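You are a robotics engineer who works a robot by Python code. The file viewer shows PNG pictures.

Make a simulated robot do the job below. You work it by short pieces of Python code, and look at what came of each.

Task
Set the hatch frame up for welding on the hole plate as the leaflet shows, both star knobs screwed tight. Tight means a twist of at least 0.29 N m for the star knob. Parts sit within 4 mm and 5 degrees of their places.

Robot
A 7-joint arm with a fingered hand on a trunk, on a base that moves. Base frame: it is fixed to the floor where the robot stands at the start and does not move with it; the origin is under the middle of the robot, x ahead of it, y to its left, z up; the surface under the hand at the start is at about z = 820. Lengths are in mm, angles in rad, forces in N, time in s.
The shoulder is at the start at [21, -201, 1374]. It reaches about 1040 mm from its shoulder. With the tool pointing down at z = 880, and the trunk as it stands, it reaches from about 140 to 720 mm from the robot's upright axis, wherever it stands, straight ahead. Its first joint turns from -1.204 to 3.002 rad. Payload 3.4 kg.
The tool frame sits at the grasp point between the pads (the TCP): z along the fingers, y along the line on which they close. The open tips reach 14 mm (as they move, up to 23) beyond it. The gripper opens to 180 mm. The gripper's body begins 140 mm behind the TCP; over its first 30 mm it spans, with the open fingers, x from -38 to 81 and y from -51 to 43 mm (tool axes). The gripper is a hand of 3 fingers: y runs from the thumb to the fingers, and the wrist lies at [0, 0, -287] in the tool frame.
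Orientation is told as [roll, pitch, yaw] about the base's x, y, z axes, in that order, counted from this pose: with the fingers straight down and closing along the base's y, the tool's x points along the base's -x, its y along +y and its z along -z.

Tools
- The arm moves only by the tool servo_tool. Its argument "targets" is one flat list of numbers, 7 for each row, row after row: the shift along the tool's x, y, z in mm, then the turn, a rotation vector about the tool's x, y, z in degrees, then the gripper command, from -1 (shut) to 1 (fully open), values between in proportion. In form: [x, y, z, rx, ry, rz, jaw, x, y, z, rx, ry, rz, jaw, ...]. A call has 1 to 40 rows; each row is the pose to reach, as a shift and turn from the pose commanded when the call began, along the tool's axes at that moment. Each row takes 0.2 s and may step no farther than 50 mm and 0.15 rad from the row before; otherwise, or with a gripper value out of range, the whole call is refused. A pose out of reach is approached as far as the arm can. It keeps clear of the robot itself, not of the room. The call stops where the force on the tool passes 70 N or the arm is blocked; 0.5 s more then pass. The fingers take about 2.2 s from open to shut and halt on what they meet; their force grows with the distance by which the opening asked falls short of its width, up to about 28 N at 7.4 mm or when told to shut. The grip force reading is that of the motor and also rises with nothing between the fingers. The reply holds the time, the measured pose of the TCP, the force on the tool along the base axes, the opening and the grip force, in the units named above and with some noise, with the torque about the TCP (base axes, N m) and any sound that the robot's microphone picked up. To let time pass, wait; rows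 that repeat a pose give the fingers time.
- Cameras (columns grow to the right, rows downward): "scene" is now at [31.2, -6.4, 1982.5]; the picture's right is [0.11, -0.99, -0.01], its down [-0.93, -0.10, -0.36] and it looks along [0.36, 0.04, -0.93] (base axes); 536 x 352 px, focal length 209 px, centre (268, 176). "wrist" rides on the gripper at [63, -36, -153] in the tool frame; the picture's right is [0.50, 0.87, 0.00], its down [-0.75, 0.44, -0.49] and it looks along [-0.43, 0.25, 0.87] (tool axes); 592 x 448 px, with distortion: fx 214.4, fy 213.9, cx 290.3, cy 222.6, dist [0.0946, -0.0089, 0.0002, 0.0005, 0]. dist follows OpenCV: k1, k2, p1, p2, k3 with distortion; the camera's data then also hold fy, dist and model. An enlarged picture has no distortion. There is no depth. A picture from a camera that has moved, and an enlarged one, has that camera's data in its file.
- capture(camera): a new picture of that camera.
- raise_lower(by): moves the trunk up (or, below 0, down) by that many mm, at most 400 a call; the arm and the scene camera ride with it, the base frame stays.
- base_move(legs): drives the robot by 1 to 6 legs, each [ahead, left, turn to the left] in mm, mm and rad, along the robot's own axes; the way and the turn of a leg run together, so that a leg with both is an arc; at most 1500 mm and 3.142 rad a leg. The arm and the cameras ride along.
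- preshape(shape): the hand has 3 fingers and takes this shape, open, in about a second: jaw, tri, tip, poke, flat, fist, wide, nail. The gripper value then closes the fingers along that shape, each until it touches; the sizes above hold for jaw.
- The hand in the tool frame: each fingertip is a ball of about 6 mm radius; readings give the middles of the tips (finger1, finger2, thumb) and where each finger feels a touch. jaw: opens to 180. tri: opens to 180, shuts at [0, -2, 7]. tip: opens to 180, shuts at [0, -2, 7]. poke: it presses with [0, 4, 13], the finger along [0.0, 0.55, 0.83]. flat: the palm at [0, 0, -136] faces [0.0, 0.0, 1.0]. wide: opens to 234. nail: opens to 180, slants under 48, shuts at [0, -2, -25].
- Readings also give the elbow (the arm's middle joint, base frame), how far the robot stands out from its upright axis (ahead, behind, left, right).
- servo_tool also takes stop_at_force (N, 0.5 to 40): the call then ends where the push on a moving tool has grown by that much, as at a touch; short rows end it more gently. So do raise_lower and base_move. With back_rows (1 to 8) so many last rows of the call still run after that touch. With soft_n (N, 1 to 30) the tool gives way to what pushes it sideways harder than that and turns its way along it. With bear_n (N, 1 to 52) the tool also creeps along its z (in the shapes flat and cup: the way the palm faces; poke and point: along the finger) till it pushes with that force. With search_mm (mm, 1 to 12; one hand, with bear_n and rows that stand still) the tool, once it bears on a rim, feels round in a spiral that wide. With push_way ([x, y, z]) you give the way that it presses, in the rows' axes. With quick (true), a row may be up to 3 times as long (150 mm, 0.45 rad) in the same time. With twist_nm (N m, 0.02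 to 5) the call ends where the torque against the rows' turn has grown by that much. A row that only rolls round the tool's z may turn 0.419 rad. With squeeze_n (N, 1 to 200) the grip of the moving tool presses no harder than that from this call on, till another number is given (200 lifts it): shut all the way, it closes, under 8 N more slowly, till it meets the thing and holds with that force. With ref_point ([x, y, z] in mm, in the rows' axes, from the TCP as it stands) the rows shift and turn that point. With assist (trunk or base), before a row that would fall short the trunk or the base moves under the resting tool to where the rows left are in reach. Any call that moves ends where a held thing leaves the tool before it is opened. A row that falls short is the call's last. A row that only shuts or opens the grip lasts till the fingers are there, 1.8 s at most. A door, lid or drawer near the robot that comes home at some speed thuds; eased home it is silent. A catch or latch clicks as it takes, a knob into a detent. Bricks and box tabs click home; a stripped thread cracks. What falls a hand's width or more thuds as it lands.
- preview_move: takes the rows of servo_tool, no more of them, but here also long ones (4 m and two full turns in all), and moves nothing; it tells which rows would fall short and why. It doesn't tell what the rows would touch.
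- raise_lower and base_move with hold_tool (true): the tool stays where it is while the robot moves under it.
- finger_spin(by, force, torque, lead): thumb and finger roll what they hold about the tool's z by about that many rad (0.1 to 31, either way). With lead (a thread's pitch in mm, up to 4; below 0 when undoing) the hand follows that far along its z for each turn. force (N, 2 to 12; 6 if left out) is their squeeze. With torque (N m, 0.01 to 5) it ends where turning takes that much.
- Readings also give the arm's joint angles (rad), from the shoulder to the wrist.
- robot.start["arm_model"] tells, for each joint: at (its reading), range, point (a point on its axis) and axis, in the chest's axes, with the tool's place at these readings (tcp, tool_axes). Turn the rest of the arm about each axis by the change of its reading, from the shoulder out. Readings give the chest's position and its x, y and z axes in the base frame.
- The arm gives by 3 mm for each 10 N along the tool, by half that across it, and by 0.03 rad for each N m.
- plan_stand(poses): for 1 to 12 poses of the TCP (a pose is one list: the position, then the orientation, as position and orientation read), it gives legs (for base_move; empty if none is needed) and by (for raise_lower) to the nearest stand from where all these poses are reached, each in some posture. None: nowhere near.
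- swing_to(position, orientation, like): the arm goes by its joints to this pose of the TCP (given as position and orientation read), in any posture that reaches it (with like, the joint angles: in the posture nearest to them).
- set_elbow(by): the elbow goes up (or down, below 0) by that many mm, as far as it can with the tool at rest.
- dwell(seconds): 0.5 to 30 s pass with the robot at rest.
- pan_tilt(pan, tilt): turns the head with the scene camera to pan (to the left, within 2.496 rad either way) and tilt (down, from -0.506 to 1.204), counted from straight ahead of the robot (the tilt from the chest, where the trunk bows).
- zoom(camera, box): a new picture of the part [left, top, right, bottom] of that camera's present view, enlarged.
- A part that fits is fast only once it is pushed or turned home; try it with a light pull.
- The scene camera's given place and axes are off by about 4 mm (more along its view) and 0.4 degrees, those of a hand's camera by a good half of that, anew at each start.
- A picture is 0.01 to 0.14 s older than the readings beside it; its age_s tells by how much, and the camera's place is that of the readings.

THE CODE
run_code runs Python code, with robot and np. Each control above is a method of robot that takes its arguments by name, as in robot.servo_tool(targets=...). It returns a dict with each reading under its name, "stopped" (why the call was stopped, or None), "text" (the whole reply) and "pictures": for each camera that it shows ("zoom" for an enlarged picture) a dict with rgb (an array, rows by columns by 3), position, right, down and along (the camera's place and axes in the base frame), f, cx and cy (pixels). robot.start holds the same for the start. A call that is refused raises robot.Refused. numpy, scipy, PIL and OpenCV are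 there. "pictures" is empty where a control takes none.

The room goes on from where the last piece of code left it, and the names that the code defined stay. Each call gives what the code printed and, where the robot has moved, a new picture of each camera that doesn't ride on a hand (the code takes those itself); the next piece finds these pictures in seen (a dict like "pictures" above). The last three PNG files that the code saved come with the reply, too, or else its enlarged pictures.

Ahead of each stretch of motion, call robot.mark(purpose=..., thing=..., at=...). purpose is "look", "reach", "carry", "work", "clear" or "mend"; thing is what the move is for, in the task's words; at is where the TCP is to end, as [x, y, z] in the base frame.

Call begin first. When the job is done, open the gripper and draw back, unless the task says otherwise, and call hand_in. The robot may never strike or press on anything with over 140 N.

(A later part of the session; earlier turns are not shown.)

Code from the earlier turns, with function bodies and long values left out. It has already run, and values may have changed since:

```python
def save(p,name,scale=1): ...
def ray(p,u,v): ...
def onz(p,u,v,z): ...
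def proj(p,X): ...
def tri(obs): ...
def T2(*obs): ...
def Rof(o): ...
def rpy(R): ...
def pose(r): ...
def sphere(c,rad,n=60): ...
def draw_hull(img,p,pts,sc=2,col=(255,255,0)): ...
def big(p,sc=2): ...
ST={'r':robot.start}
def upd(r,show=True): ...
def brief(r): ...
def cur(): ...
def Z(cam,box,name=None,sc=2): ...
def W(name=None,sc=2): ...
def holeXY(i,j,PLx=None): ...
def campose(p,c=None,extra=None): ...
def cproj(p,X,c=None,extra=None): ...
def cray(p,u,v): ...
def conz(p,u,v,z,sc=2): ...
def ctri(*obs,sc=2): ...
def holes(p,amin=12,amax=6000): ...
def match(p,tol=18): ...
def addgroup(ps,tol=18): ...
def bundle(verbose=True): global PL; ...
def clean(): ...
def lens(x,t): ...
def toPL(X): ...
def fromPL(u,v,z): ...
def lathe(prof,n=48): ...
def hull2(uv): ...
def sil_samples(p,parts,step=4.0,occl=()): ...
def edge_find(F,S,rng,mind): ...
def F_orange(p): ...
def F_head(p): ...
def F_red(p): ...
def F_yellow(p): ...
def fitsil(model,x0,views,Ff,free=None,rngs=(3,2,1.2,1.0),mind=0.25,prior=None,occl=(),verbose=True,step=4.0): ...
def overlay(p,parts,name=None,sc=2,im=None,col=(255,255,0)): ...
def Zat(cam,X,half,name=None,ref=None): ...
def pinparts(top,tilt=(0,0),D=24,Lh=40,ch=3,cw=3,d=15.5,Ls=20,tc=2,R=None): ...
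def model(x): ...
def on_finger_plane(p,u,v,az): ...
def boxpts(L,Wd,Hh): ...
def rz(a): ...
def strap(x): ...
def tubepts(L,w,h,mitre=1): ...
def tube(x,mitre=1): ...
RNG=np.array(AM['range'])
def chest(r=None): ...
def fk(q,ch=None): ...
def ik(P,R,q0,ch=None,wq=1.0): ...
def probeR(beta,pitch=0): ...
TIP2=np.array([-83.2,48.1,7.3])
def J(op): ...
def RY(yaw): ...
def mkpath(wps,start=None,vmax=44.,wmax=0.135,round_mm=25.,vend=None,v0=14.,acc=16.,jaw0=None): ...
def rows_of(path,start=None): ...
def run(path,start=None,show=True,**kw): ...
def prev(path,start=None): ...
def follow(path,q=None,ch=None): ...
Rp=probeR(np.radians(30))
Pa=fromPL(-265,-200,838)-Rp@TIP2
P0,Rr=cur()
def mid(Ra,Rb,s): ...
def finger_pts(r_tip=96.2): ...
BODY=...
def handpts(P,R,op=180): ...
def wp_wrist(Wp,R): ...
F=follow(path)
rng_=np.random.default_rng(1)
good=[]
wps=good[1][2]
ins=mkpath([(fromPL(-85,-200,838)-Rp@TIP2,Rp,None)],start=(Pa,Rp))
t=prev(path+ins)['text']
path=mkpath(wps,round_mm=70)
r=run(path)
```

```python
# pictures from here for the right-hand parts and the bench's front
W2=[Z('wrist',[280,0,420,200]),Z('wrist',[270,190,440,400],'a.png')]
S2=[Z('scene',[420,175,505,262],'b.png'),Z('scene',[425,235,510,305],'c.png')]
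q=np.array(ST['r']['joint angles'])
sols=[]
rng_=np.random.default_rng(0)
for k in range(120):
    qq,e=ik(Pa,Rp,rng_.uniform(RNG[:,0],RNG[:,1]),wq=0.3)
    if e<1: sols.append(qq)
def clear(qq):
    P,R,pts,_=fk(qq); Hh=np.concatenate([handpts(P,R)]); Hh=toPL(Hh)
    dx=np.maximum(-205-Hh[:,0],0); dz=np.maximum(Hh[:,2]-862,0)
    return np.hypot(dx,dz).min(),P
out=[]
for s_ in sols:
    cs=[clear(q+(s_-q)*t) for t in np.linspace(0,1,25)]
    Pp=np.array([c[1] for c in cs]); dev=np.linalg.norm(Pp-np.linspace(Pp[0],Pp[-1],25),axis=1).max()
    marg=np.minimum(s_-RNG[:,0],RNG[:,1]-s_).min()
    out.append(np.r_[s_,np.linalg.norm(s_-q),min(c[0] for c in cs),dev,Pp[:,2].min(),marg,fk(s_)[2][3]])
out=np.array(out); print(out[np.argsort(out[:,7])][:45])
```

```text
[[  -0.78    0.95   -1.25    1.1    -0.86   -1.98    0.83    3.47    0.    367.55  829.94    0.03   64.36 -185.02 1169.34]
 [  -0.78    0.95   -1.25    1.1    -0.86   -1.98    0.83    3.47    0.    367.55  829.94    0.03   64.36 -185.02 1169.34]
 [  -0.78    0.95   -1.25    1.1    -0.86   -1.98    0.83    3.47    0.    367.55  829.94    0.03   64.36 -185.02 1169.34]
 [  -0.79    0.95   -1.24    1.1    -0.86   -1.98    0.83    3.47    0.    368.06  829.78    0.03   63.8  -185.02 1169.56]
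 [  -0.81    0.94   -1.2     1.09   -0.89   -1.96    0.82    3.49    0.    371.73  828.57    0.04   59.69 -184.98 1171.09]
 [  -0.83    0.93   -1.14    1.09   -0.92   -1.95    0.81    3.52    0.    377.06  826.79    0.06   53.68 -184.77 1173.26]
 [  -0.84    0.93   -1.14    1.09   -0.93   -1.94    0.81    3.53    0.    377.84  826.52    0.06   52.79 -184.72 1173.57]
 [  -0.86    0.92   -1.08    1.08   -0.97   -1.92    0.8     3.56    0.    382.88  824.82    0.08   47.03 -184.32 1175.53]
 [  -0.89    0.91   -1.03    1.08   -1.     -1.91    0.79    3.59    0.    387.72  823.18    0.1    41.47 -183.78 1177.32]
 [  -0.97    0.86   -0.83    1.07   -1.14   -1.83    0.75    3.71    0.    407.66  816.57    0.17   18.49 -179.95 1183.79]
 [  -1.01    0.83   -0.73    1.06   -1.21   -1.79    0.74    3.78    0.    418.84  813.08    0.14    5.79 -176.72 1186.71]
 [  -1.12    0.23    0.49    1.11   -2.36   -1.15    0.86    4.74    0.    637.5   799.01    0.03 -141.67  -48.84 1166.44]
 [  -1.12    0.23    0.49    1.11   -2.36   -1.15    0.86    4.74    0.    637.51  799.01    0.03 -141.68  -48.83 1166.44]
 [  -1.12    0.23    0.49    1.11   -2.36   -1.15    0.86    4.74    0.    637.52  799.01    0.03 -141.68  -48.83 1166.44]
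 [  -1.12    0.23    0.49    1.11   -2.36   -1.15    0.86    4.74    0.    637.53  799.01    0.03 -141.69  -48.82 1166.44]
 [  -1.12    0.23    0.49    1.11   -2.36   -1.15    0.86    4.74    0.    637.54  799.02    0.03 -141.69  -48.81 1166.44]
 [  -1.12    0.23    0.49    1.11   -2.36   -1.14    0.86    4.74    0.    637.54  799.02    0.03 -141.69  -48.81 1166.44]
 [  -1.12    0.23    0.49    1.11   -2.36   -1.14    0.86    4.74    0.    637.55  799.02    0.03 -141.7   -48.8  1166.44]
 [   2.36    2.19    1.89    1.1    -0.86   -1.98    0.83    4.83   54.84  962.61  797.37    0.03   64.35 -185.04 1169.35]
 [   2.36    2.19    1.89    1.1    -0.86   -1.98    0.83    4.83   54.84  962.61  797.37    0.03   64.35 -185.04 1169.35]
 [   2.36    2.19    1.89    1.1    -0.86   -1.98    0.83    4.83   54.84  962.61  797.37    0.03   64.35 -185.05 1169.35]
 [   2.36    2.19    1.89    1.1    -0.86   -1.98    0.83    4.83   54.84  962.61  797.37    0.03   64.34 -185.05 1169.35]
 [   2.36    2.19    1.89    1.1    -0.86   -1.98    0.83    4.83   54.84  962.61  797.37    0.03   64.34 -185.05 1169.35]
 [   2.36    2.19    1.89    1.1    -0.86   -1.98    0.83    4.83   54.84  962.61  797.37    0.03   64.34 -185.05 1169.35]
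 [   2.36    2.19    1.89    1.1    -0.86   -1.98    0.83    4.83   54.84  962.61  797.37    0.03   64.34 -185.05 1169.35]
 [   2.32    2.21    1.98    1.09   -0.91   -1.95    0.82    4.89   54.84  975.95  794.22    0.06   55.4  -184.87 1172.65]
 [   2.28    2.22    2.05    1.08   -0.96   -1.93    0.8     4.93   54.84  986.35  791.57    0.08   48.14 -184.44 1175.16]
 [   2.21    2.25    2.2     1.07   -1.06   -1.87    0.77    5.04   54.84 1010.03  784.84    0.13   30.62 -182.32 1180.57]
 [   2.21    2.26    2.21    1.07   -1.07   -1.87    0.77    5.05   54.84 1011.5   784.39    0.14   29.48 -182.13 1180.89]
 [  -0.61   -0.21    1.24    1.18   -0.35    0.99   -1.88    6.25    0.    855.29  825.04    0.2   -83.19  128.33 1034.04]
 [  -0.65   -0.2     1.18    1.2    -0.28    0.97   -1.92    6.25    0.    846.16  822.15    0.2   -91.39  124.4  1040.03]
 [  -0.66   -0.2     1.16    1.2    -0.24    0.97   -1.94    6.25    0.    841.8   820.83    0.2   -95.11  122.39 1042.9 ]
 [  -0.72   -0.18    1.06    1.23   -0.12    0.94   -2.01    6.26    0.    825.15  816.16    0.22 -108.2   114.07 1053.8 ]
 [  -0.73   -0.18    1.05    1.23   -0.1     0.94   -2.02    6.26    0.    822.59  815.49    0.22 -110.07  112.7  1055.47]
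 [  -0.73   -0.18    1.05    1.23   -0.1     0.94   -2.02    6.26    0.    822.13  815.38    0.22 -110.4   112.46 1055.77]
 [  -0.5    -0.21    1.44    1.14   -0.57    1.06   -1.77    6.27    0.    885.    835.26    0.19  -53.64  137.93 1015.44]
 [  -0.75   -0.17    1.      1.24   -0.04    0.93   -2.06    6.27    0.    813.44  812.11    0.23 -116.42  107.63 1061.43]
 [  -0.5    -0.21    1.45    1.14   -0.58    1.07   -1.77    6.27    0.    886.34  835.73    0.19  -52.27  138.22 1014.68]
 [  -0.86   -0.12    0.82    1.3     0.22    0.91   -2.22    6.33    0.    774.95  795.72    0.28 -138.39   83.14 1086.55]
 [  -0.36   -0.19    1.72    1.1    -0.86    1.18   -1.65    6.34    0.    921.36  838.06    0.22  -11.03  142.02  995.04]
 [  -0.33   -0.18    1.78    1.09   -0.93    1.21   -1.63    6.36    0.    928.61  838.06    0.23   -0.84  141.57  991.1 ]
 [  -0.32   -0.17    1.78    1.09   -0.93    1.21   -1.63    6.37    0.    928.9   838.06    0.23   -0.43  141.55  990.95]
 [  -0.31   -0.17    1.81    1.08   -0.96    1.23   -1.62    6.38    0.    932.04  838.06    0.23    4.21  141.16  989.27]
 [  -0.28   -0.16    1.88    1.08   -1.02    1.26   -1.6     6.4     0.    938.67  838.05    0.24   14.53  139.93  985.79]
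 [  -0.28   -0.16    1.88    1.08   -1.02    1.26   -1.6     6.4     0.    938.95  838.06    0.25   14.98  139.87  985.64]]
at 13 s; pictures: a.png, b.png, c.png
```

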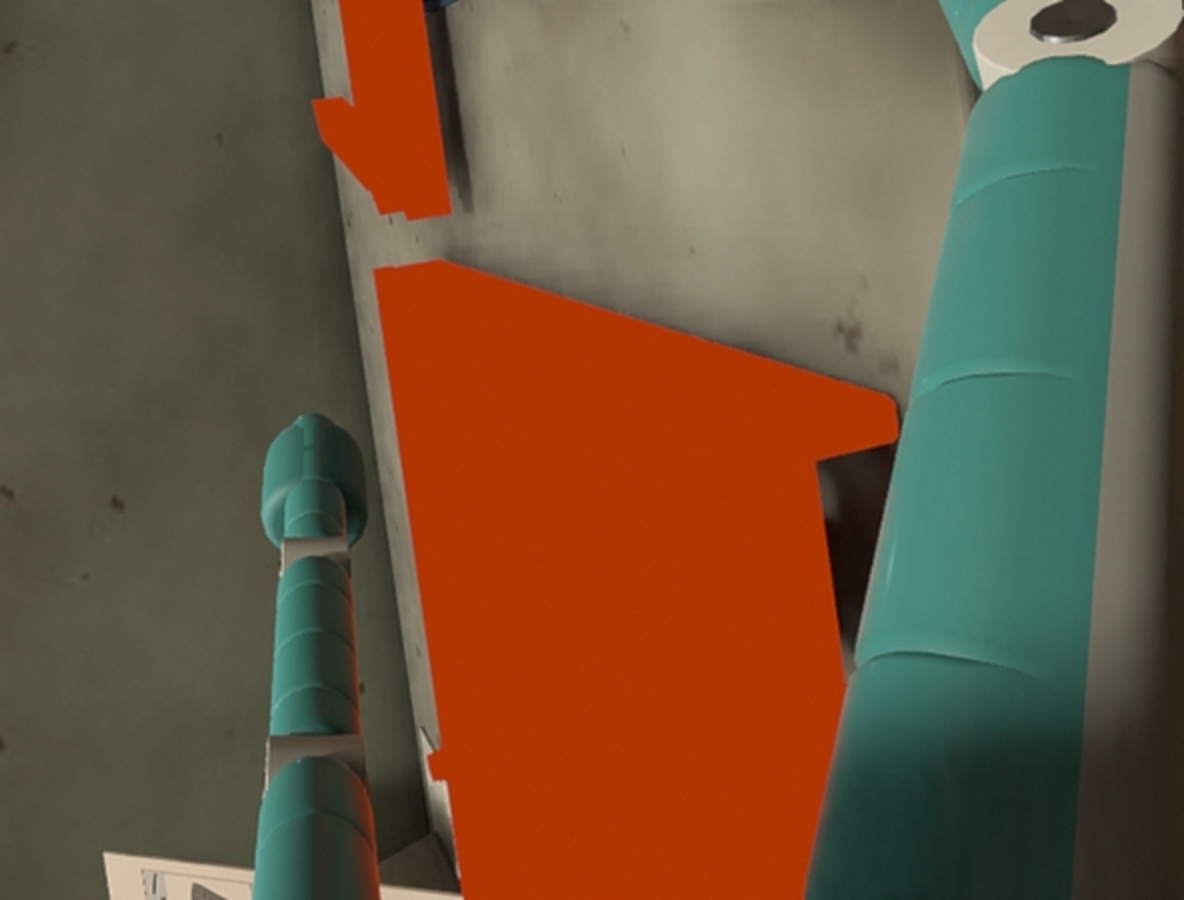

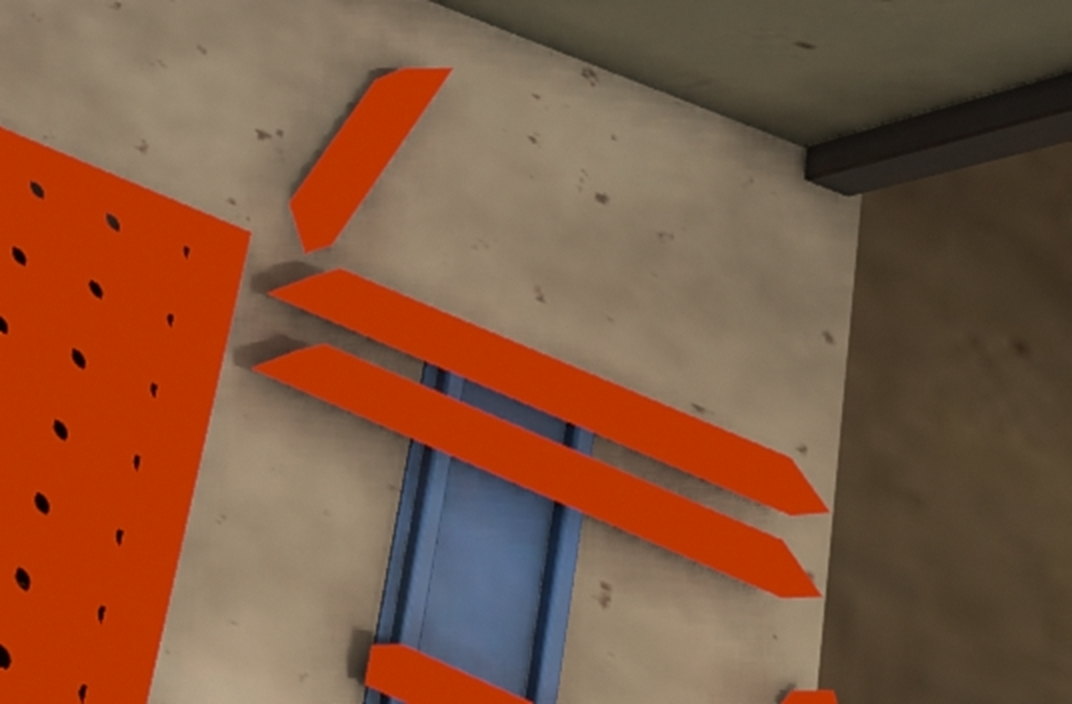

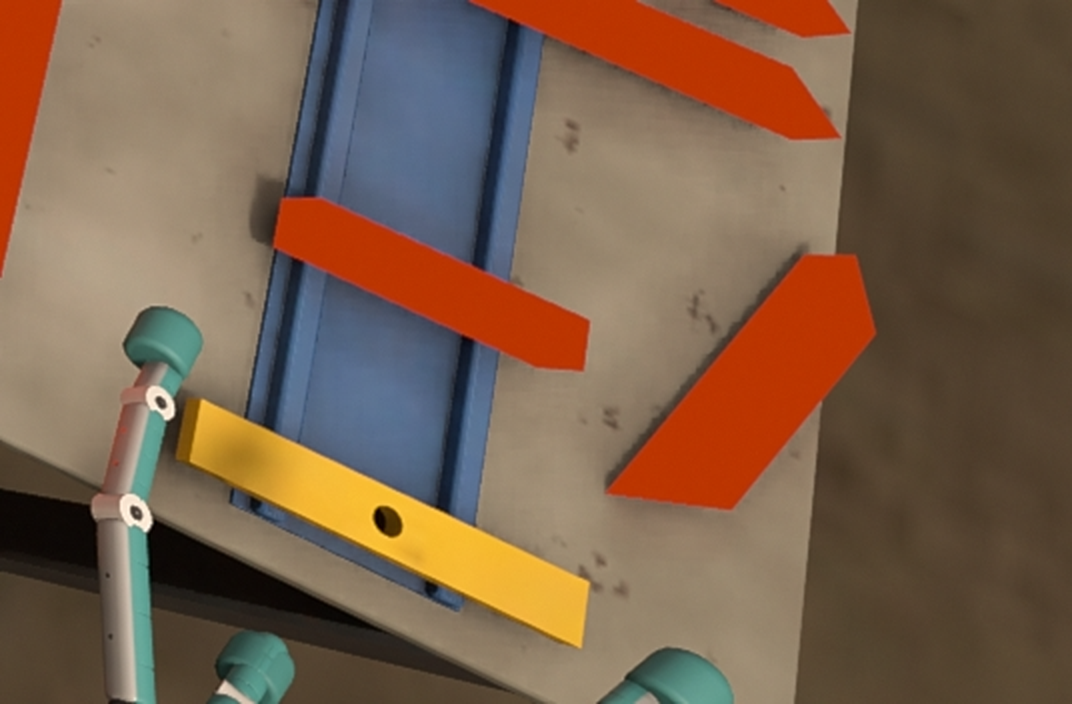

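```python
c0,C0=chest(); q=np.array(ST['r']['joint angles']); P0,Rr=cur()
def marg(F): return np.minimum(F[:,:7]-RNG[:,0],RNG[:,1]-F[:,:7]).min(0)
for back in (0,120,200,280):
  for dn in (0,120,200,300):
    qq=q.copy(); 
    for s in np.linspace(0,1,8)[1:]:
        qq,e=ik(P0,Rr,qq,(c0+[-back*s,0,0],C0))
    for s in np.linspace(0,1,8)[1:]:
        qq,e=ik(P0,Rr,qq,(c0+[-back,0,-dn*s],C0))
    ch=(c0+[-back,0,-dn],C0)
    path=mkpath([([200,-355,905],mid(Rr,Rp,.8),None),(Pa,Rp,None)])+mkpath([(fromPL(-85,-200,838)-Rp@TIP2,Rp,None)],start=(Pa,Rp))
    F=follow(path,qq,ch)
    print(back,dn,'hold',qq,round(e,1),'err',F[:,7].max().round(1),'mouth',F[-8,:7],'in',F[-1,:7],'marg',marg(F).min().round(2))
```

```text
0 0 hold [ 1.43  2.54 -2.54  1.57 -1.79 -0.78  0.79] 21.1 err 180.2 mouth [ 2.44  2.54 -2.54  0.06 -2.83 -1.63  1.39] in [ 2.76  2.54 -2.54  0.06 -2.83 -1.49  1.17] marg 0.03
0 120 hold [ 0.9   2.4  -2.49  1.8  -1.45 -1.15  0.79] 0.0 err 147.4 mouth [ 1.25  2.54 -2.54  1.62 -1.89 -0.94  0.9 ] in [ 1.63  2.54 -2.54  1.64 -1.77 -0.81  0.55] marg 0.03
0 200 hold [ 0.56  2.44 -2.37  1.9  -1.39 -1.26  0.94] 0.0 err 116.8 mouth [ 1.03  2.54 -2.54  1.8  -1.67 -1.12  0.78] in [ 1.47  2.54 -2.54  1.83 -1.55 -0.98  0.38] marg 0.03
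0 300 hold [ 0.21  2.54 -2.28  1.95 -1.37 -1.38  1.18] 0.0 err 79.4 mouth [ 0.78  2.54 -2.54  1.95 -1.52 -1.36  0.77] in [ 0.9   2.31 -2.45  2.03 -1.25 -1.43  0.46] marg 0.03
120 0 hold [ 1.6   2.43 -2.54  1.6  -1.53 -0.7   0.48] 0.0 err 139.1 mouth [ 1.82  2.54 -2.54  1.3  -2.32 -0.71  1.03] in [ 2.25  2.54 -2.54  1.21 -2.39 -0.55  0.86] marg 0.03
120 120 hold [ 0.92  2.32 -2.27  1.84 -1.25 -0.96  0.61] 0.0 err 90.2 mouth [ 1.47  2.54 -2.54  1.66 -1.79 -0.87  0.66] in [ 1.98  2.54 -2.54  1.57 -1.75 -0.64  0.32] marg 0.03
120 200 hold [ 0.67  2.44 -2.08  1.94 -1.25 -0.93  0.74] 0.0 err 28.5 mouth [ 0.44  1.76 -2.54  1.91 -0.87 -1.98  0.74] in [ 0.36  1.77 -2.03  1.84 -0.79 -1.69  0.53] marg 0.03
120 300 hold [ 0.05  2.54 -1.95  2.   -1.17 -1.21  1.14] 0.0 err 0.0 mouth [ 0.5   2.04 -2.54  2.03 -1.09 -1.92  0.68] in [ 0.46  2.07 -2.    2.03 -0.9  -1.52  0.46] marg 0.03
200 0 hold [ 1.73  2.33 -2.54  1.57 -1.37 -0.62  0.3 ] 0.0 err 112.1 mouth [ 1.98  2.54 -2.54  1.29 -2.31 -0.64  0.93] in [ 2.48  2.54 -2.54  1.11 -2.51 -0.48  0.83] marg 0.03
200 120 hold [ 1.1   2.28 -2.18  1.81 -1.13 -0.77  0.4 ] 0.0 err 0.1 mouth [-0.03  1.5  -1.95  1.69 -0.68 -1.98  0.72] in [ 0.02  1.54 -1.55  1.57 -0.7  -1.56  0.48] marg 0.03
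200 200 hold [ 0.94  2.41 -1.97  1.91 -1.1  -0.66  0.45] 0.0 err 0.0 mouth [ 0.62  1.77 -2.5   1.88 -0.87 -1.89  0.61] in [ 0.41  1.75 -1.87  1.77 -0.75 -1.51  0.42] marg 0.03
200 300 hold [ 0.11  2.54 -1.75  1.97 -1.07 -0.99  1.04] 0.1 err 0.0 mouth [ 0.35  2.05 -2.22  2.07 -0.99 -1.79  0.62] in [ 0.38  2.01 -1.76  1.96 -0.77 -1.41  0.39] marg 0.06
280 0 hold [ 2.02  2.34 -2.54  1.49 -1.26 -0.44  0.03] 0.0 err 90.3 mouth [ 2.18  2.54 -2.54  1.24 -2.36 -0.56  0.86] in [ 2.75  2.54 -2.54  0.96 -2.69 -0.45  0.85] marg 0.03
280 120 hold [ 1.4   2.22 -2.19  1.75 -0.94 -0.6   0.08] 0.0 err 0.0 mouth [ 0.48  1.54 -2.27  1.67 -0.69 -1.81  0.61] in [ 0.35  1.49 -1.71  1.44 -0.69 -1.39  0.4 ] marg 0.03
280 200 hold [ 1.24  2.31 -1.96  1.86 -0.8  -0.52 -0.02] 0.0 err 0.0 mouth [ 1.    1.89 -2.54  1.84 -0.96 -1.58  0.4 ] in [ 0.66  1.69 -1.91  1.64 -0.72 -1.33  0.3 ] marg 0.03
280 300 hold [ 1.08  2.42 -1.7   1.95 -0.58 -0.41 -0.11] 0.0 err 0.0 mouth [ 1.06  2.26 -2.29  2.03 -1.11 -1.23  0.25] in [ 0.85  1.93 -1.88  1.84 -0.75 -1.17  0.14] marg 0.09
at 13 s; pictures: none, as the robot has not moved
```

```python
for back,right in ((280,0),(330,0),(280,100),(330,100),(380,60)):
  for dn in (150,200,250):
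    qq=q.copy(); 
    for s in np.linspace(0,1,10)[1:]:
        qq,e=ik(P0,Rr,qq,(c0+[-back*s,-right*s,0],C0))
    ch=(c0+[-back,-right,0],C0); up=np.array([0,0,dn])
    path=mkpath([(Pa+up,Rp,None)])+mkpath([(fromPL(-85,-200,838)-Rp@TIP2+up,Rp,None)],start=(Pa+up,Rp))
    F=follow(path,qq,ch)
    print(back,right,dn,'hold',qq,round(e,1),'err',F[:,7].max().round(1),'mouth',F[-8,:7],'in',F[-1,:7],'marg',marg(F).min().round(2))
```

```text
280 0 150 hold [ 2.02  2.34 -2.54  1.49 -1.26 -0.44  0.03] 0.0 err 27.8 mouth [ 1.86  2.54 -2.54  1.68 -1.62 -0.72  0.24] in [ 2.49  2.54 -2.54  1.43 -1.68 -0.4  -0.04] marg 0.03
280 0 200 hold [ 2.02  2.34 -2.54  1.49 -1.26 -0.44  0.03] 0.0 err 1.6 mouth [ 1.8   2.54 -2.54  1.81 -1.46 -0.82  0.09] in [ 2.45  2.54 -2.54  1.58 -1.33 -0.45 -0.39] marg 0.03
280 0 250 hold [ 2.02  2.34 -2.54  1.49 -1.26 -0.44  0.03] 0.0 err 0.0 mouth [ 1.41  2.32 -2.48  1.93 -1.23 -1.11  0.16] in [ 1.06  1.83 -2.13  1.74 -0.79 -1.21  0.16] marg 0.04
330 0 150 hold [ 2.29  2.4  -2.54  1.43 -1.15 -0.31 -0.28] 0.0 err 21.3 mouth [ 2.02  2.54 -2.54  1.64 -1.6  -0.64  0.14] in [ 2.67  2.54 -2.54  1.33 -1.78 -0.31 -0.04] marg 0.03
330 0 200 hold [ 2.29  2.4  -2.54  1.43 -1.15 -0.31 -0.28] 0.0 err 7.1 mouth [ 1.95  2.51 -2.54  1.77 -1.4  -0.74 -0.04] in [ 2.64  2.54 -2.54  1.46 -1.38 -0.34 -0.44] marg 0.03
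330 0 250 hold [ 2.29  2.4  -2.54  1.43 -1.15 -0.31 -0.28] 0.0 err 0.0 mouth [ 1.6   2.32 -2.47  1.89 -1.18 -0.97  0.02] in [ 1.18  1.76 -2.16  1.65 -0.74 -1.13  0.1 ] marg 0.03
280 100 150 hold [ 2.12  2.54 -2.54  1.74 -1.08 -0.41 -0.4 ] 24.6 err 75.4 mouth [ 1.72  2.54 -2.54  1.92 -1.5  -0.72  0.09] in [ 2.37  2.54 -2.54  1.59 -1.72 -0.35  0.02] marg 0.03
280 100 200 hold [ 2.12  2.54 -2.54  1.74 -1.08 -0.41 -0.4 ] 24.6 err 57.4 mouth [ 1.67  2.54 -2.54  2.05 -1.36 -0.83 -0.06] in [ 2.32  2.54 -2.54  1.75 -1.34 -0.43 -0.35] marg 0.03
280 100 250 hold [ 2.12  2.54 -2.54  1.74 -1.08 -0.41 -0.4 ] 24.6 err 39.5 mouth [ 1.64  2.54 -2.54  2.16 -1.27 -0.94 -0.18] in [ 2.31  2.54 -2.54  1.92 -0.98 -0.55 -0.75] marg 0.03
330 100 150 hold [ 2.29  2.54 -2.54  1.64 -1.08 -0.31 -0.49] 34.4 err 72.4 mouth [ 1.89  2.54 -2.54  1.86 -1.49 -0.62  0.01] in [ 2.57  2.54 -2.54  1.47 -1.91 -0.26  0.12] marg 0.03
330 100 200 hold [ 2.29  2.54 -2.54  1.64 -1.08 -0.31 -0.49] 34.4 err 64.3 mouth [ 1.85  2.54 -2.54  2.   -1.3  -0.73 -0.19] in [ 2.52  2.54 -2.54  1.59 -1.56 -0.31 -0.23] marg 0.03
330 100 250 hold [ 2.29  2.54 -2.54  1.64 -1.08 -0.31 -0.49] 34.4 err 54.5 mouth [ 1.84  2.54 -2.54  2.12 -1.18 -0.83 -0.35] in [ 2.48  2.54 -2.54  1.78 -1.05 -0.41 -0.74] marg 0.03
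380 60 150 hold [ 2.54  2.54 -2.54  1.44 -1.09 -0.21 -0.61] 24.5 err 50.8 mouth [ 2.12  2.54 -2.54  1.7  -1.55 -0.53 -0.  ] in [ 2.8   2.54 -2.54  1.29 -2.07 -0.2   0.16] marg 0.03
380 60 200 hold [ 2.54  2.54 -2.54  1.44 -1.09 -0.21 -0.61] 24.5 err 45.2 mouth [ 2.07  2.54 -2.54  1.85 -1.3  -0.62 -0.26] in [ 2.77  2.54 -2.54  1.39 -1.72 -0.22 -0.18] marg 0.03
380 60 250 hold [ 2.54  2.54 -2.54  1.44 -1.09 -0.21 -0.61] 24.5 err 44.0 mouth [ 2.07  2.54 -2.54  1.98 -1.13 -0.72 -0.48] in [ 2.75  2.54 -2.54  1.51 -1.32 -0.26 -0.59] marg 0.03
at 13 s; pictures: none, as the robot has not moved
```

```python
def bleg(x,y,h):
    x0,y0,h0=ST['r']['robot x, y, heading']; dh=h-h0; a=h0+dh/2; k=np.sinc(dh/2/np.pi); dx,dy=x-x0,y-y0
    return [float((np.cos(a)*dx+np.sin(a)*dy)/k),float((-np.sin(a)*dx+np.cos(a)*dy)/k),float(dh)]
robot.mark(purpose='mend',thing='strap under the hole plate',at=[float(v) for v in Pa])
r=upd(robot.base_move(legs=[bleg(-223,334,0.317)],hold_tool=True)); print(r['robot x, y, heading'],r['elbow'])
if r['stopped'] is None:
    r=upd(robot.raise_lower(by=-260,hold_tool=True)); print(r['robot x, y, heading'],r['elbow'],r['chest position'])
path=mkpath([([200,-355,905],mid(cur()[1],Rp,.8),None),(Pa,Rp,None)])
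ins=mkpath([(fromPL(-85,-200,838)-Rp@TIP2,Rp,None)],start=(Pa,Rp))
prev(path+ins); print(follow(path+ins))
```

```text
t 13.2 stop None pos [274.1, -398.8, 964.4] ori [-1.283, -0.53, 0.881] F [0.3, -0.4, 0.5] M [-0.02, 0.0, 0.01] open 179.7 gf 0.0
    fingertips: [[83.8, 48.3, 7.2], [-84.5, 48.5, 8.6], [0.0, -96.4, 8.0]] | joint angles: [1.478, 2.59, -2.576, 1.6, -1.78, -0.829, 0.707] | stops so far: 1 | cut short: leg 1
[57.6, 333.7, 0.317] [-97.8, -155.3, 1356.4]
t 13.7 stop None pos [274.1, -398.8, 964.4] ori [-1.283, -0.53, 0.881] F [-0.6, -0.9, 0.8] M [0.0, 0.0, 0.01] open 179.7 gf 0.1
    fingertips: [[83.8, 48.3, 7.2], [-84.5, 48.5, 8.6], [0.0, -96.4, 8.0]] | joint angles: [1.478, 2.59, -2.576, 1.6, -1.78, -0.829, 0.707] | out of reach, approached as far as the arm can: row 1 | stops so far: 1
[57.6, 333.7, 0.317] [-97.8, -155.3, 1356.4] [57.2, 325.0, 1352.4]
14 rows: would fall short: row 1, 2, 3, 4, 5, 6, 7, 8, 9, 10, 11, 12, 13, 14 (row 1: joint 2, 3 at its end (1 is at the shoulder); short by 19.0 mm and 0.035 rad; another posture of the arm reaches the last pose; with assist the robot looks for a place from which the rows are in reach)
fingertips at the last pose, as now bent (base frame): [[334.0, -375.0, 757.0], [412.0, -252.0, 841.0], [336.0, -375.0, 924.0]]
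[[   1.43    2.54   -2.54    1.55   -1.85   -0.79    0.84   41.26  -85.87 -169.84 1369.68]
 [   1.45    2.54   -2.54    1.5    -1.94   -0.8     0.92   75.16  -86.07 -169.9  1365.14]
 [   1.48    2.54   -2.54    1.44   -2.07   -0.82    1.01  116.61  -86.28 -169.98 1355.42]
 [   1.53    2.54   -2.54    1.37   -2.19   -0.82    1.09  146.78  -85.98 -169.89 1339.07]
 [   1.59    2.54   -2.54    1.31   -2.3    -0.81    1.16  166.43  -84.77 -169.51 1321.97]
 [   1.64    2.54   -2.54    1.25   -2.39   -0.82    1.22  180.19  -82.86 -168.89 1306.29]
 [   2.44    2.54   -2.54    0.06   -2.83   -1.63    1.39  128.18   37.97 -129.8  1101.88]
 [   2.47    2.54   -2.54    0.06   -2.83   -1.62    1.37  123.82   45.37 -127.4  1096.59]
 [   2.53    2.54   -2.54    0.06   -2.83   -1.6     1.33  117.61   58.48 -123.15 1088.04]
 [   2.59    2.54   -2.54    0.06   -2.83   -1.58    1.29  111.65   75.92 -117.5  1078.15]
 [   2.66    2.54   -2.54    0.06   -2.83   -1.55    1.24  107.76   92.21 -112.22 1070.29]
 [   2.71    2.54   -2.54    0.06   -2.83   -1.52    1.21  105.39  105.49 -107.91 1064.8 ]
 [   2.74    2.54   -2.54    0.06   -2.83   -1.51    1.19  103.96  115.27 -104.75 1061.24]
 [   2.76    2.54   -2.54    0.06   -2.83   -1.49    1.17  103.18  121.22 -102.82 1059.28]]
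at 14 s; pictures: scene
```

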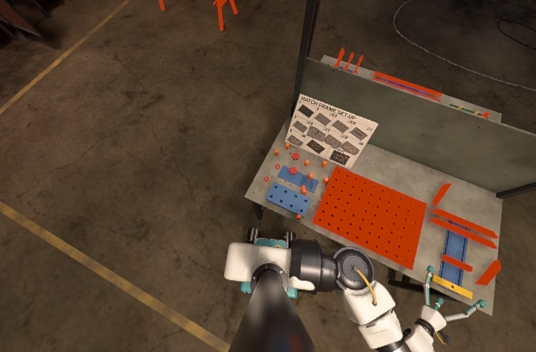

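```python
r=upd(robot.base_move(legs=[bleg(-243,334,0.317)])); print(r['robot x, y, heading'],r['elbow'],r['chest position'])
P0,Rr=cur()
for dn in (160,200,240,280):
    up=np.array([0,0,dn])
    path=mkpath([(Pa+up,Rp,None)]); ins=mkpath([(fromPL(-85,-200,838)-Rp@TIP2+up,Rp,None)],start=(Pa+up,Rp))
    F=follow(path+ins); print(dn,'err',F[:,7].max().round(1),'mouth',F[len(path)-1,:7],'in',F[-1,:7],'marg',marg(F[2:]).min().round(2))
    print(robot.preview_move(targets=rows_of(path+ins))['text'].split('\n')[0])
```

```text
t 16.2 stop None pos [-18.0, -395.2, 963.8] ori [-1.283, -0.53, 0.881] F [0.3, 0.0, 0.8] M [-0.01, 0.01, -0.01] open 179.7 gf 0.0
    fingertips: [[83.8, 48.3, 7.2], [-84.5, 48.5, 8.6], [0.0, -96.4, 8.0]] | joint angles: [1.478, 2.59, -2.576, 1.6, -1.78, -0.827, 0.705] | stops so far: 1
[-237.9, 335.6, 0.31] [-393.3, -153.1, 1355.6] [-234.6, 327.2, 1352.6]
160 err 20.1 mouth [ 1.89  2.54 -2.54  1.7  -1.58 -0.72  0.19] in [ 2.52  2.54 -2.54  1.43 -1.62 -0.38 -0.11] marg 0.03
would fall short: row 1, 2, 3, 4, 5, 6, 7, 8, 9, 10, 11, 12, 13, 14 (row 1: joint 2, 3 at its end (1 is at the shoulder); short by 21.0 mm and 0.017 rad; another posture of the arm reaches the last pose; with assist the robot looks for a place from which the rows are in reach)
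200 err 19.0 mouth [ 1.83  2.53 -2.54  1.8  -1.45 -0.8   0.07] in [ 2.5   2.54 -2.54  1.55 -1.33 -0.43 -0.41] marg 0.03
would fall short: row 1, 2, 3, 4, 5, 6, 7, 8, 9, 10, 11, 12, 13, 14, 15 (row 1: joint 2, 3 at its end (1 is at the shoulder); short by 19.0 mm and 0.017 rad; another posture of the arm reaches the last pose; with assist the robot looks for a place from which the rows are in reach)
240 err 17.5 mouth [ 1.37  2.23 -2.51  1.9  -1.17 -1.18  0.18] in [ 1.    1.79 -2.09  1.7  -0.76 -1.22  0.19] marg 0.03
would fall short: row 1, 2, 3, 4, 5, 6, 7, 8, 9, 10, 11, 12, 13, 14, 15 (row 1: joint 2, 3 at its end (1 is at the shoulder); short by 20.0 mm and 0.017 rad; another posture of the arm reaches the last pose; with assist the robot looks for a place from which the rows are in reach)
280 err 16.1 mouth [ 1.13  2.21 -2.34  1.99 -1.1  -1.24  0.23] in [ 0.88  1.87 -1.92  1.77 -0.75 -1.17  0.15] marg 0.03
would fall short: row 1, 2, 3, 4, 5, 6, 7, 8, 9, 10, 11, 12, 13, 14, 15 (row 1: joint 2, 3 at its end (1 is at the shoulder); short by 22.0 mm and 0.017 rad; another posture of the arm reaches the last pose; with assist the robot looks for a place from which the rows are in reach)
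at 16 s; pictures: scene
```

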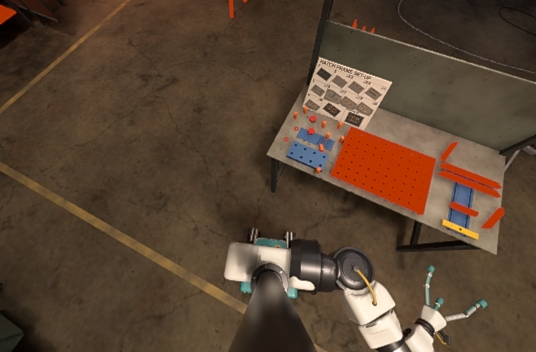

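```python
q=np.array(ST['r']['joint angles']); rng_=np.random.default_rng(0)
for dn in (120,200,260):
    up=np.array([0,0,dn]); Pt=Pa+up+[-20,0,0]; out=[]
    seeds=[q+rng_.normal(size=7)*.9 for k in range(50)]
    for sd in seeds:
        s_,e=ik(Pt,Rp,sd,wq=0.5)
        if e>1: continue
        cs=[clear(q+(s_-q)*t) for t in np.linspace(0,1,21)]
        Pp=np.array([c[1] for c in cs]); dev=np.linalg.norm(Pp-np.linspace(Pp[0],Pp[-1],21),axis=1).max()
        if dev>260: continue
        F=follow(mkpath([(fromPL(-85,-200,838)-Rp@TIP2+up,Rp,None)],start=(Pt,Rp)),s_)
        out.append(np.r_[s_,min(c[0] for c in cs),dev,Pp[:,2].min(),Pp[:,0].max(),marg(F).min(),fk(s_)[2][3]])
    out=np.array(out); print(dn); print(out[np.argsort(out[:,0])][::2])
```

```text
120
[[   0.03    1.54   -1.82    1.67   -0.7    -1.81    0.62  118.03  202.77  958.06  220.37    0.24  -46.22 -217.43 1311.43]
 [   0.1     1.54   -1.9     1.67   -0.7    -1.81    0.62  121.01  193.49  958.06  213.33    0.24  -45.54 -217.22 1311.38]
 [   0.24    1.54   -2.04    1.67   -0.69   -1.82    0.62  125.14  174.72  958.06  200.72    0.24  -44.13 -216.77 1311.27]
 [   0.26    1.54   -2.06    1.67   -0.69   -1.82    0.62  125.14  172.78  958.06  199.47    0.24  -43.98 -216.72 1311.26]
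 [   0.33    1.54   -2.14    1.67   -0.69   -1.82    0.62  125.14  162.23  958.06  192.81    0.24  -43.15 -216.45 1311.19]
 [   0.38    1.54   -2.18    1.67   -0.69   -1.82    0.63  125.14  156.31  958.06  189.2     0.24  -42.66 -216.3  1311.15]
 [   0.5     1.54   -2.31    1.67   -0.68   -1.82    0.63  125.14  138.93  958.06  179.13    0.24  -41.12 -215.79 1311.02]
 [   0.64    1.53   -2.46    1.67   -0.67   -1.83    0.63  125.14  118.96  958.06  169.54    0.23  -39.04 -215.1  1310.83]
 [   0.7     1.53   -2.52    1.67   -0.67   -1.83    0.64  125.14  110.75  958.06  165.84    0.22  -38.04 -214.76 1310.73]]
200
[[  -0.22    1.75   -1.61    1.88   -0.71   -1.84    0.64  168.12  203.33  969.66  212.16    0.22  -32.98 -213.69 1389.87]
 [   0.03    1.75   -1.83    1.87   -0.75   -1.81    0.61  172.88  174.02  969.66  193.67    0.25  -48.39 -218.49 1391.33]
 [   0.31    1.76   -2.05    1.86   -0.8    -1.77    0.57  176.18  141.45  969.66  175.44    0.29  -66.32 -223.28 1392.23]
 [   0.48    1.78   -2.19    1.86   -0.83   -1.74    0.54  177.81  120.97  969.66  165.81    0.31  -79.22 -226.21 1392.36]
 [   0.61    1.79   -2.29    1.86   -0.86   -1.71    0.51  178.36  105.11  969.66  160.04    0.33  -90.86 -228.49 1392.12]
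 [   0.74    1.82   -2.39    1.85   -0.89   -1.68    0.48  178.36   89.13  969.66  155.5     0.27 -104.93 -230.81 1391.37]
 [   0.97    1.88   -2.54    1.84   -0.96   -1.61    0.43  178.36   63.99  969.66  152.8     0.13 -135.82 -234.19 1388.02]
 [   0.97    1.88   -2.54    1.84   -0.96   -1.61    0.43  178.36   63.98  969.66  152.8     0.13 -135.82 -234.19 1388.02]
 [   0.97    1.88   -2.54    1.84   -0.96   -1.61    0.43  178.36   63.98  969.66  152.8     0.13 -135.82 -234.19 1388.02]
 [   0.97    1.88   -2.54    1.84   -0.96   -1.61    0.43  178.36   63.98  969.66  152.8     0.13 -135.83 -234.19 1388.03]]
260
[[   0.5     1.96   -2.14    1.98   -0.91   -1.64    0.49  215.74  102.46  969.66  156.15    0.41 -114.79 -220.97 1452.21]
 [   0.61    1.98   -2.2     1.98   -0.94   -1.6     0.46  215.74   90.8   969.66  153.83    0.43 -131.81 -223.08 1450.27]
 [   0.74    2.02   -2.28    1.97   -0.98   -1.54    0.42  215.73   76.75  969.66  152.8     0.36 -155.08 -224.99 1446.4 ]
 [   0.9     2.08   -2.35    1.97   -1.04   -1.46    0.36  215.74   60.15  969.66  152.8     0.28 -188.04 -225.71 1438.44]
 [   1.02    2.13   -2.4     1.96   -1.08   -1.39    0.32  215.74   48.87  969.66  152.8     0.22 -215.08 -224.48 1429.63]
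 [   1.06    2.14   -2.41    1.96   -1.1    -1.37    0.3   215.74   45.64  969.66  152.8     0.21 -223.68 -223.73 1426.36]
 [   1.06    2.15   -2.41    1.96   -1.1    -1.36    0.3   215.74   45.1   969.66  152.8     0.21 -225.16 -223.58 1425.78]
 [   1.09    2.16   -2.42    1.96   -1.11   -1.34    0.29  215.74   42.87  969.66  152.8     0.2  -231.42 -222.89 1423.22]
 [   1.13    2.19   -2.43    1.96   -1.13   -1.31    0.27  215.73   38.76  969.66  152.8     0.18 -243.53 -221.27 1417.92]
 [   1.14    2.19   -2.43    1.96   -1.13   -1.3     0.27  215.74   38.09  969.66  152.79    0.18 -245.6  -220.95 1416.98]
 [   1.16    2.2    -2.43    1.96   -1.14   -1.29    0.26  215.74   36.71  969.66  152.8     0.17 -249.87 -220.26 1414.95]
 [   1.22    2.24   -2.44    1.95   -1.16   -1.24    0.24  215.73   31.72  969.66  152.8     0.16 -266.24 -217.13 1406.6 ]
 [   1.24    2.25   -2.45    1.95   -1.18   -1.22    0.23  215.74   29.92  969.66  152.8     0.15 -272.53 -215.71 1403.12]
 [   1.26    2.27   -2.45    1.95   -1.19   -1.2     0.22  215.74   28.09  969.66  152.8     0.15 -279.1  -214.09 1399.31]
 [   1.3     2.29   -2.45    1.95   -1.2    -1.17    0.21  215.73   25.48  969.66  152.8     0.14 -288.89 -211.41 1393.29]
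 [   1.32    2.31   -2.45    1.95   -1.21   -1.15    0.2   215.74   23.74  969.66  152.8     0.13 -295.77 -209.32 1388.81]
 [   1.37    2.34   -2.45    1.95   -1.24   -1.1     0.17  215.74   20.47  969.66  152.8     0.13 -309.53 -204.59 1379.13]
 [   1.4     2.37   -2.45    1.95   -1.25   -1.07    0.16  215.74   18.48  969.66  152.8     0.13 -318.73 -200.96 1372.08]
 [   1.5     2.44   -2.44    1.94   -1.3    -0.97    0.12  215.73   14.09  969.66  152.8     0.12 -344.12 -188.7  1349.74]
 [   1.52    2.46   -2.44    1.94   -1.31   -0.94    0.11  215.74   13.33  969.66  152.8     0.12 -350.88 -184.75 1342.94]
 [   1.57    2.5    -2.43    1.94   -1.34   -0.89    0.09  215.73   12.56  969.66  152.8     0.13 -363.01 -176.77 1329.57]
 [   1.61    2.54   -2.42    1.94   -1.36   -0.84    0.08  215.74   12.62  969.66  152.8     0.13 -373.23 -168.95 1316.93]]
at 16 s; pictures: none, as the robot has not moved
```

```python
for dn,bk in ((0,20),(0,70),(40,50),(80,50)):
    up=np.array([0,0,dn]); Pt=Pa+up+[-bk,0,0]; out=[]
    seeds=[np.array([0,1.2,-1.6,1.3,-.7,-1.8,.6])+rng_.normal(size=7)*.7 for k in range(30)]
    for sd in seeds:
        s_,e=ik(Pt,Rp,sd,wq=0.5)
        if e>1: continue
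        cs=[clear(q+(s_-q)*t) for t in np.linspace(0,1,21)]
        Pp=np.array([c[1] for c in cs]); dev=np.linalg.norm(Pp-np.linspace(Pp[0],Pp[-1],21),axis=1).max()
        if dev>330: continue
        F=follow(mkpath([(fromPL(-85,-200,838)-Rp@TIP2+up,Rp,None)],start=(Pt,Rp)),s_)
        out.append(np.r_[s_,min(c[0] for c in cs),dev,Pp[:,2].min(),Pp[:,0].max(),marg(F).min(),F[-1,:7]])
    out=np.array(out); print(dn,bk); print(out[np.argsort(out[:,0])][::3])
```

```text
0 20
[[ -0.5    1.18  -1.08   1.24  -0.88  -1.6    0.54   0.   324.96 838.06 344.56   0.44  -0.1    1.1   -1.02   0.93  -0.96  -1.19   0.41]
 [ -0.34   1.21  -1.32   1.25  -0.79  -1.66   0.59   2.74 302.05 838.06 319.67   0.39  -0.02   1.12  -1.19   0.94  -0.88  -1.22   0.44]
 [ -0.26   1.22  -1.43   1.26  -0.75  -1.68   0.61  10.24 291.3  838.06 307.94   0.37   0.02   1.13  -1.26   0.95  -0.85  -1.24   0.45]
 [ -0.24   1.22  -1.47   1.26  -0.73  -1.69   0.61  13.01 287.81 838.06 304.14   0.36   0.03   1.14  -1.29   0.95  -0.84  -1.24   0.45]
 [ -0.22   1.22  -1.49   1.26  -0.73  -1.69   0.62  15.05 285.24 838.06 301.37   0.36   0.04   1.14  -1.3    0.95  -0.83  -1.25   0.45]
 [ -0.16   1.23  -1.58   1.26  -0.69  -1.71   0.63  22.13 276.36 838.05 291.86   0.34   0.07   1.14  -1.36   0.95  -0.81  -1.26   0.46]
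 [ -0.03   1.23  -1.77   1.27  -0.63  -1.74   0.67  37.72 256.67 838.06 272.42   0.31   0.14   1.15  -1.47   0.96  -0.76  -1.28   0.48]
 [  0.04   1.23  -1.87   1.28  -0.59  -1.76   0.69  40.42 245.87 838.06 262.34   0.3    0.17   1.15  -1.53   0.96  -0.74  -1.29   0.49]
 [  0.17   1.22  -2.06   1.29  -0.52  -1.79   0.73  44.44 224.99 838.06 243.64   0.27   0.22   1.16  -1.62   0.97  -0.7   -1.31   0.51]
 [  0.32   1.19  -2.28   1.31  -0.43  -1.82   0.79  49.35 198.41 838.06 221.43   0.25   0.28   1.16  -1.71   0.97  -0.66  -1.32   0.53]]
0 70
[[ -0.5    1.18  -1.22   1.26  -0.83  -1.72   0.61  17.75 319.14 838.05 312.64   0.33  -0.07   1.11  -1.1    0.94  -0.92  -1.2    0.42]
 [ -0.4    1.2   -1.36   1.27  -0.78  -1.75   0.64  24.8  305.9  838.06 297.83   0.3   -0.02   1.12  -1.19   0.94  -0.88  -1.22   0.44]
 [ -0.37   1.2   -1.41   1.27  -0.76  -1.76   0.65  27.89 301.34 838.05 292.94   0.29  -0.01   1.13  -1.22   0.94  -0.87  -1.23   0.44]
 [ -0.31   1.21  -1.5    1.28  -0.72  -1.78   0.66  34.38 292.42 838.06 283.38   0.27   0.02   1.13  -1.27   0.95  -0.85  -1.24   0.45]
 [ -0.25   1.21  -1.58   1.28  -0.69  -1.79   0.68  40.31 284.62 838.06 275.08   0.26   0.05   1.14  -1.32   0.95  -0.82  -1.25   0.46]
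 [ -0.13   1.21  -1.75   1.29  -0.63  -1.82   0.71  54.28 266.81 838.06 256.48   0.23   0.1    1.15  -1.41   0.96  -0.78  -1.27   0.47]
 [  0.     1.21  -1.95   1.3   -0.55  -1.86   0.76  70.08 245.94 838.06 235.57   0.2    0.16   1.15  -1.51   0.96  -0.74  -1.29   0.49]
 [  0.03   1.2   -1.98   1.31  -0.54  -1.86   0.77  71.19 241.74 838.06 231.5    0.2    0.17   1.15  -1.53   0.96  -0.73  -1.29   0.49]]
40 50
[[ -0.67   1.27  -0.99   1.4   -0.87  -1.7    0.55  18.16 321.21 878.06 323.01   0.34  -0.19   1.21  -0.96   1.11  -0.91  -1.22   0.35]
 [ -0.59   1.29  -1.12   1.41  -0.83  -1.73   0.57  27.86 309.94 878.06 310.55   0.31  -0.15   1.22  -1.03   1.12  -0.88  -1.24   0.36]
 [ -0.57   1.29  -1.14   1.41  -0.82  -1.73   0.58  29.68 307.76 878.06 308.27   0.31  -0.14   1.23  -1.05   1.12  -0.87  -1.24   0.37]
 [ -0.44   1.31  -1.32   1.41  -0.77  -1.76   0.61  42.78 291.21 878.06 290.91   0.28  -0.08   1.24  -1.15   1.12  -0.84  -1.26   0.38]
 [ -0.36   1.32  -1.41   1.42  -0.74  -1.78   0.62  49.66 281.99 878.06 281.28   0.27  -0.04   1.25  -1.2    1.12  -0.82  -1.27   0.39]
 [ -0.32   1.32  -1.47   1.42  -0.73  -1.79   0.63  53.66 276.44 878.06 275.53   0.26  -0.02   1.25  -1.24   1.12  -0.81  -1.28   0.4 ]
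 [ -0.1    1.33  -1.75   1.43  -0.65  -1.83   0.67  73.61 247.29 878.06 246.33   0.22   0.09   1.27  -1.4    1.13  -0.76  -1.31   0.42]
 [ -0.05   1.33  -1.82   1.44  -0.64  -1.84   0.68  78.96 239.13 878.05 238.53   0.22   0.11   1.27  -1.43   1.13  -0.75  -1.31   0.43]
 [  0.04   1.32  -1.92   1.44  -0.61  -1.85   0.7   86.6  227.27 878.06 227.89   0.2    0.15   1.27  -1.49   1.14  -0.73  -1.32   0.44]]
80 50
[[ -0.6    1.41  -1.18   1.55  -0.77  -1.8    0.6   65.87 291.35 918.06 288.17   0.24  -0.17   1.35  -1.07   1.27  -0.8   -1.29   0.35]
 [ -0.48   1.42  -1.32   1.55  -0.74  -1.81   0.61  75.07 277.59 918.05 274.28   0.23  -0.11   1.36  -1.14   1.27  -0.78  -1.3    0.36]
 [ -0.45   1.42  -1.35   1.55  -0.74  -1.82   0.62  77.35 273.95 918.05 270.64   0.23  -0.1    1.36  -1.16   1.27  -0.78  -1.3    0.36]
 [ -0.42   1.42  -1.39   1.55  -0.73  -1.82   0.62  79.45 270.52 918.05 267.22   0.22  -0.08   1.36  -1.18   1.27  -0.78  -1.3    0.36]
 [ -0.38   1.42  -1.43   1.56  -0.72  -1.83   0.63  82.27 265.81 918.05 262.55   0.22  -0.06   1.36  -1.21   1.27  -0.77  -1.31   0.37]
 [ -0.27   1.43  -1.57   1.56  -0.7   -1.84   0.64  90.23 251.82 918.06 248.91   0.21  -0.     1.37  -1.28   1.28  -0.76  -1.32   0.38]
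 [ -0.21   1.43  -1.63   1.56  -0.69  -1.85   0.65  94.07 244.69 918.05 242.13   0.2    0.02   1.37  -1.32   1.28  -0.75  -1.32   0.38]
 [ -0.12   1.43  -1.73   1.56  -0.68  -1.85   0.66  99.83 233.66 918.06 231.87   0.2    0.07   1.37  -1.37   1.28  -0.74  -1.33   0.39]
 [ -0.1    1.43  -1.76   1.56  -0.68  -1.86   0.66 101.35 230.66 918.05 229.13   0.2    0.08   1.37  -1.39   1.28  -0.73  -1.33   0.39]
 [  0.11   1.42  -2.     1.57  -0.64  -1.88   0.69 115.21 202.28 918.05 205.78   0.18   0.18   1.38  -1.51   1.28  -0.71  -1.34   0.41]]
at 16 s; pictures: none, as the robot has not moved
```

```python
Pt=Pa+[-35,0,85]
s_,e=ik(Pt,Rp,[0.35,1.44,-2.25,1.58,-0.62,-1.86,0.68],wq=0.5)
cs=[clear(q+(s_-q)*t) for t in np.linspace(0,1,21)]; Pp=np.array([c[1] for c in cs])
print(s_,e,min(c[0] for c in cs),np.linalg.norm(Pp-np.linspace(Pp[0],Pp[-1],21),axis=1).max())
robot.mark(purpose='reach',thing='strap under the hole plate',at=[float(v) for v in Pa])
r=upd(robot.swing_to(position=[float(v) for v in Pt],orientation=[float(v) for v in rpy(Rp)],like=[float(v) for v in s_]))
if r['stopped'] is None and np.linalg.norm(cur()[0]-Pt)<10:
    path=mkpath([(Pa,Rp,None)]); prev(path); r=run(path)
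w2=W('a.png')
```

```text
[ 0.1   1.45 -1.95  1.58 -0.65 -1.84  0.66] 0.0014941342412384188 109.76071113381622 203.0586735585122
t 20.7 stop None pos [137.6, -325.9, 922.7] ori [-1.567, -0.525, 1.014] F [-0.2, -0.8, -0.4] M [-0.02, -0.05, -0.01] open 179.7 gf 0.1
    fingertips: [[83.8, 48.3, 7.2], [-84.5, 48.5, 8.6], [0.0, -96.4, 8.0]] | joint angles: [0.087, 1.459, -1.939, 1.607, -0.667, -1.864, 0.649] | stops so far: 1
5 rows: every row is in reach
fingertips at the last pose, as now bent (base frame): [[154.0, -371.0, 755.0], [231.0, -247.0, 839.0], [155.0, -370.0, 922.0]]
t 22.2 stop None pos [175.4, -326.3, 839.6] ori [-1.575, -0.526, 1.018] F [0.1, -0.1, -0.2] M [-0.02, 0.04, -0.02] open 179.7 gf 0.0
    fingertips: [[83.8, 48.3, 7.2], [-84.5, 48.5, 8.6], [0.0, -96.4, 8.0]] | joint angles: [0.094, 1.25, -1.892, 1.307, -0.593, -1.752, 0.663] | joints allow a turn about the tool's z of: [2.443, -3.84] | stops so far: 1
at 22 s; pictures: scene, a.png
```

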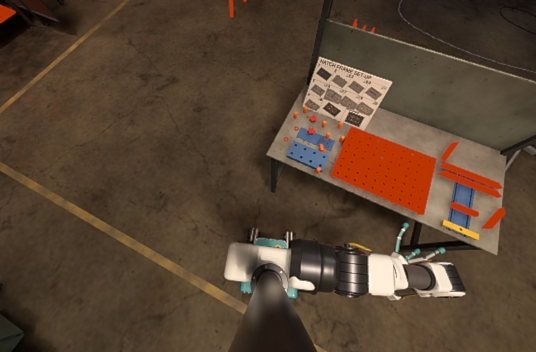

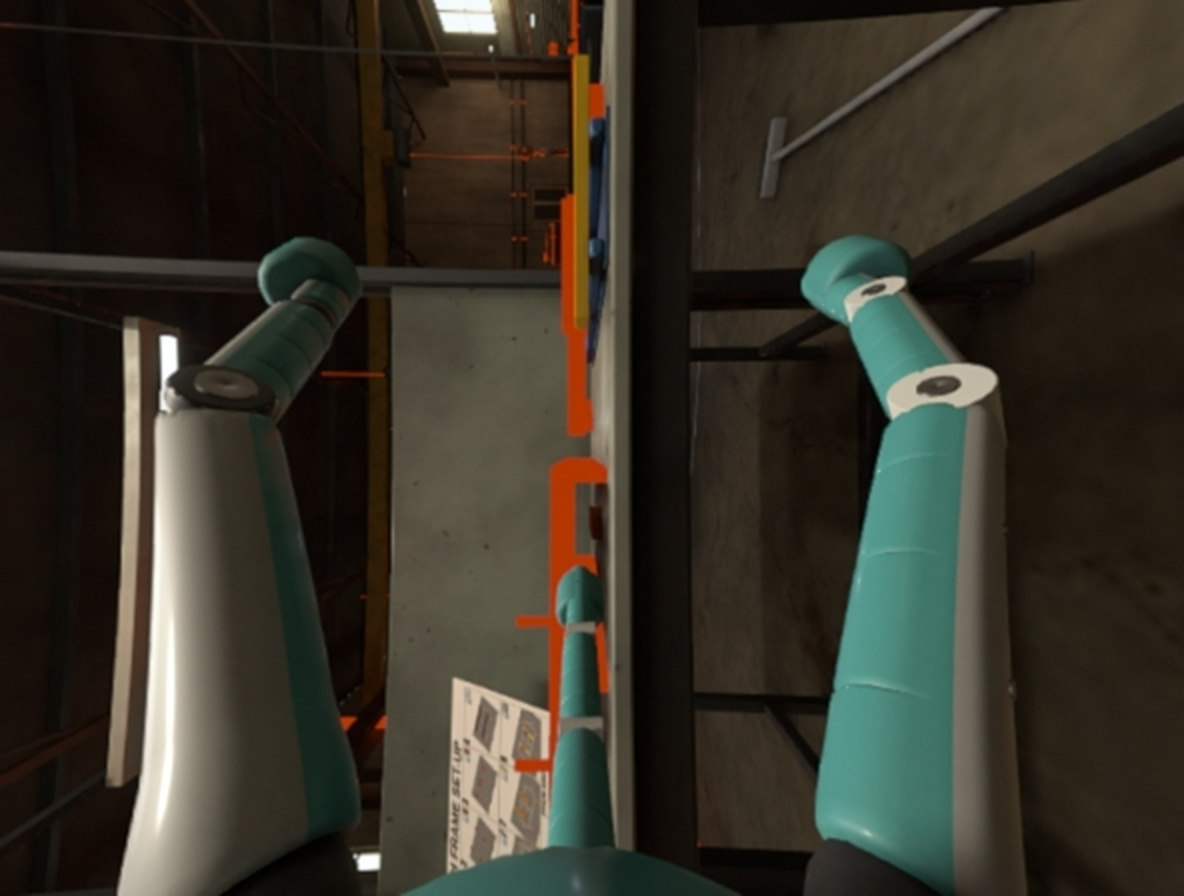

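```python
W3=[Z('wrist',[245,222,345,297],'a.png'),Z('wrist',[235,295,345,400],'b.png'),Z('wrist',[240,100,380,240],'c.png')]
print(toPL(campose(W3[0])[0]))
```

```text
[-488.85 -267.88  839.89]
at 22 s; pictures: a.png, b.png, c.png
```

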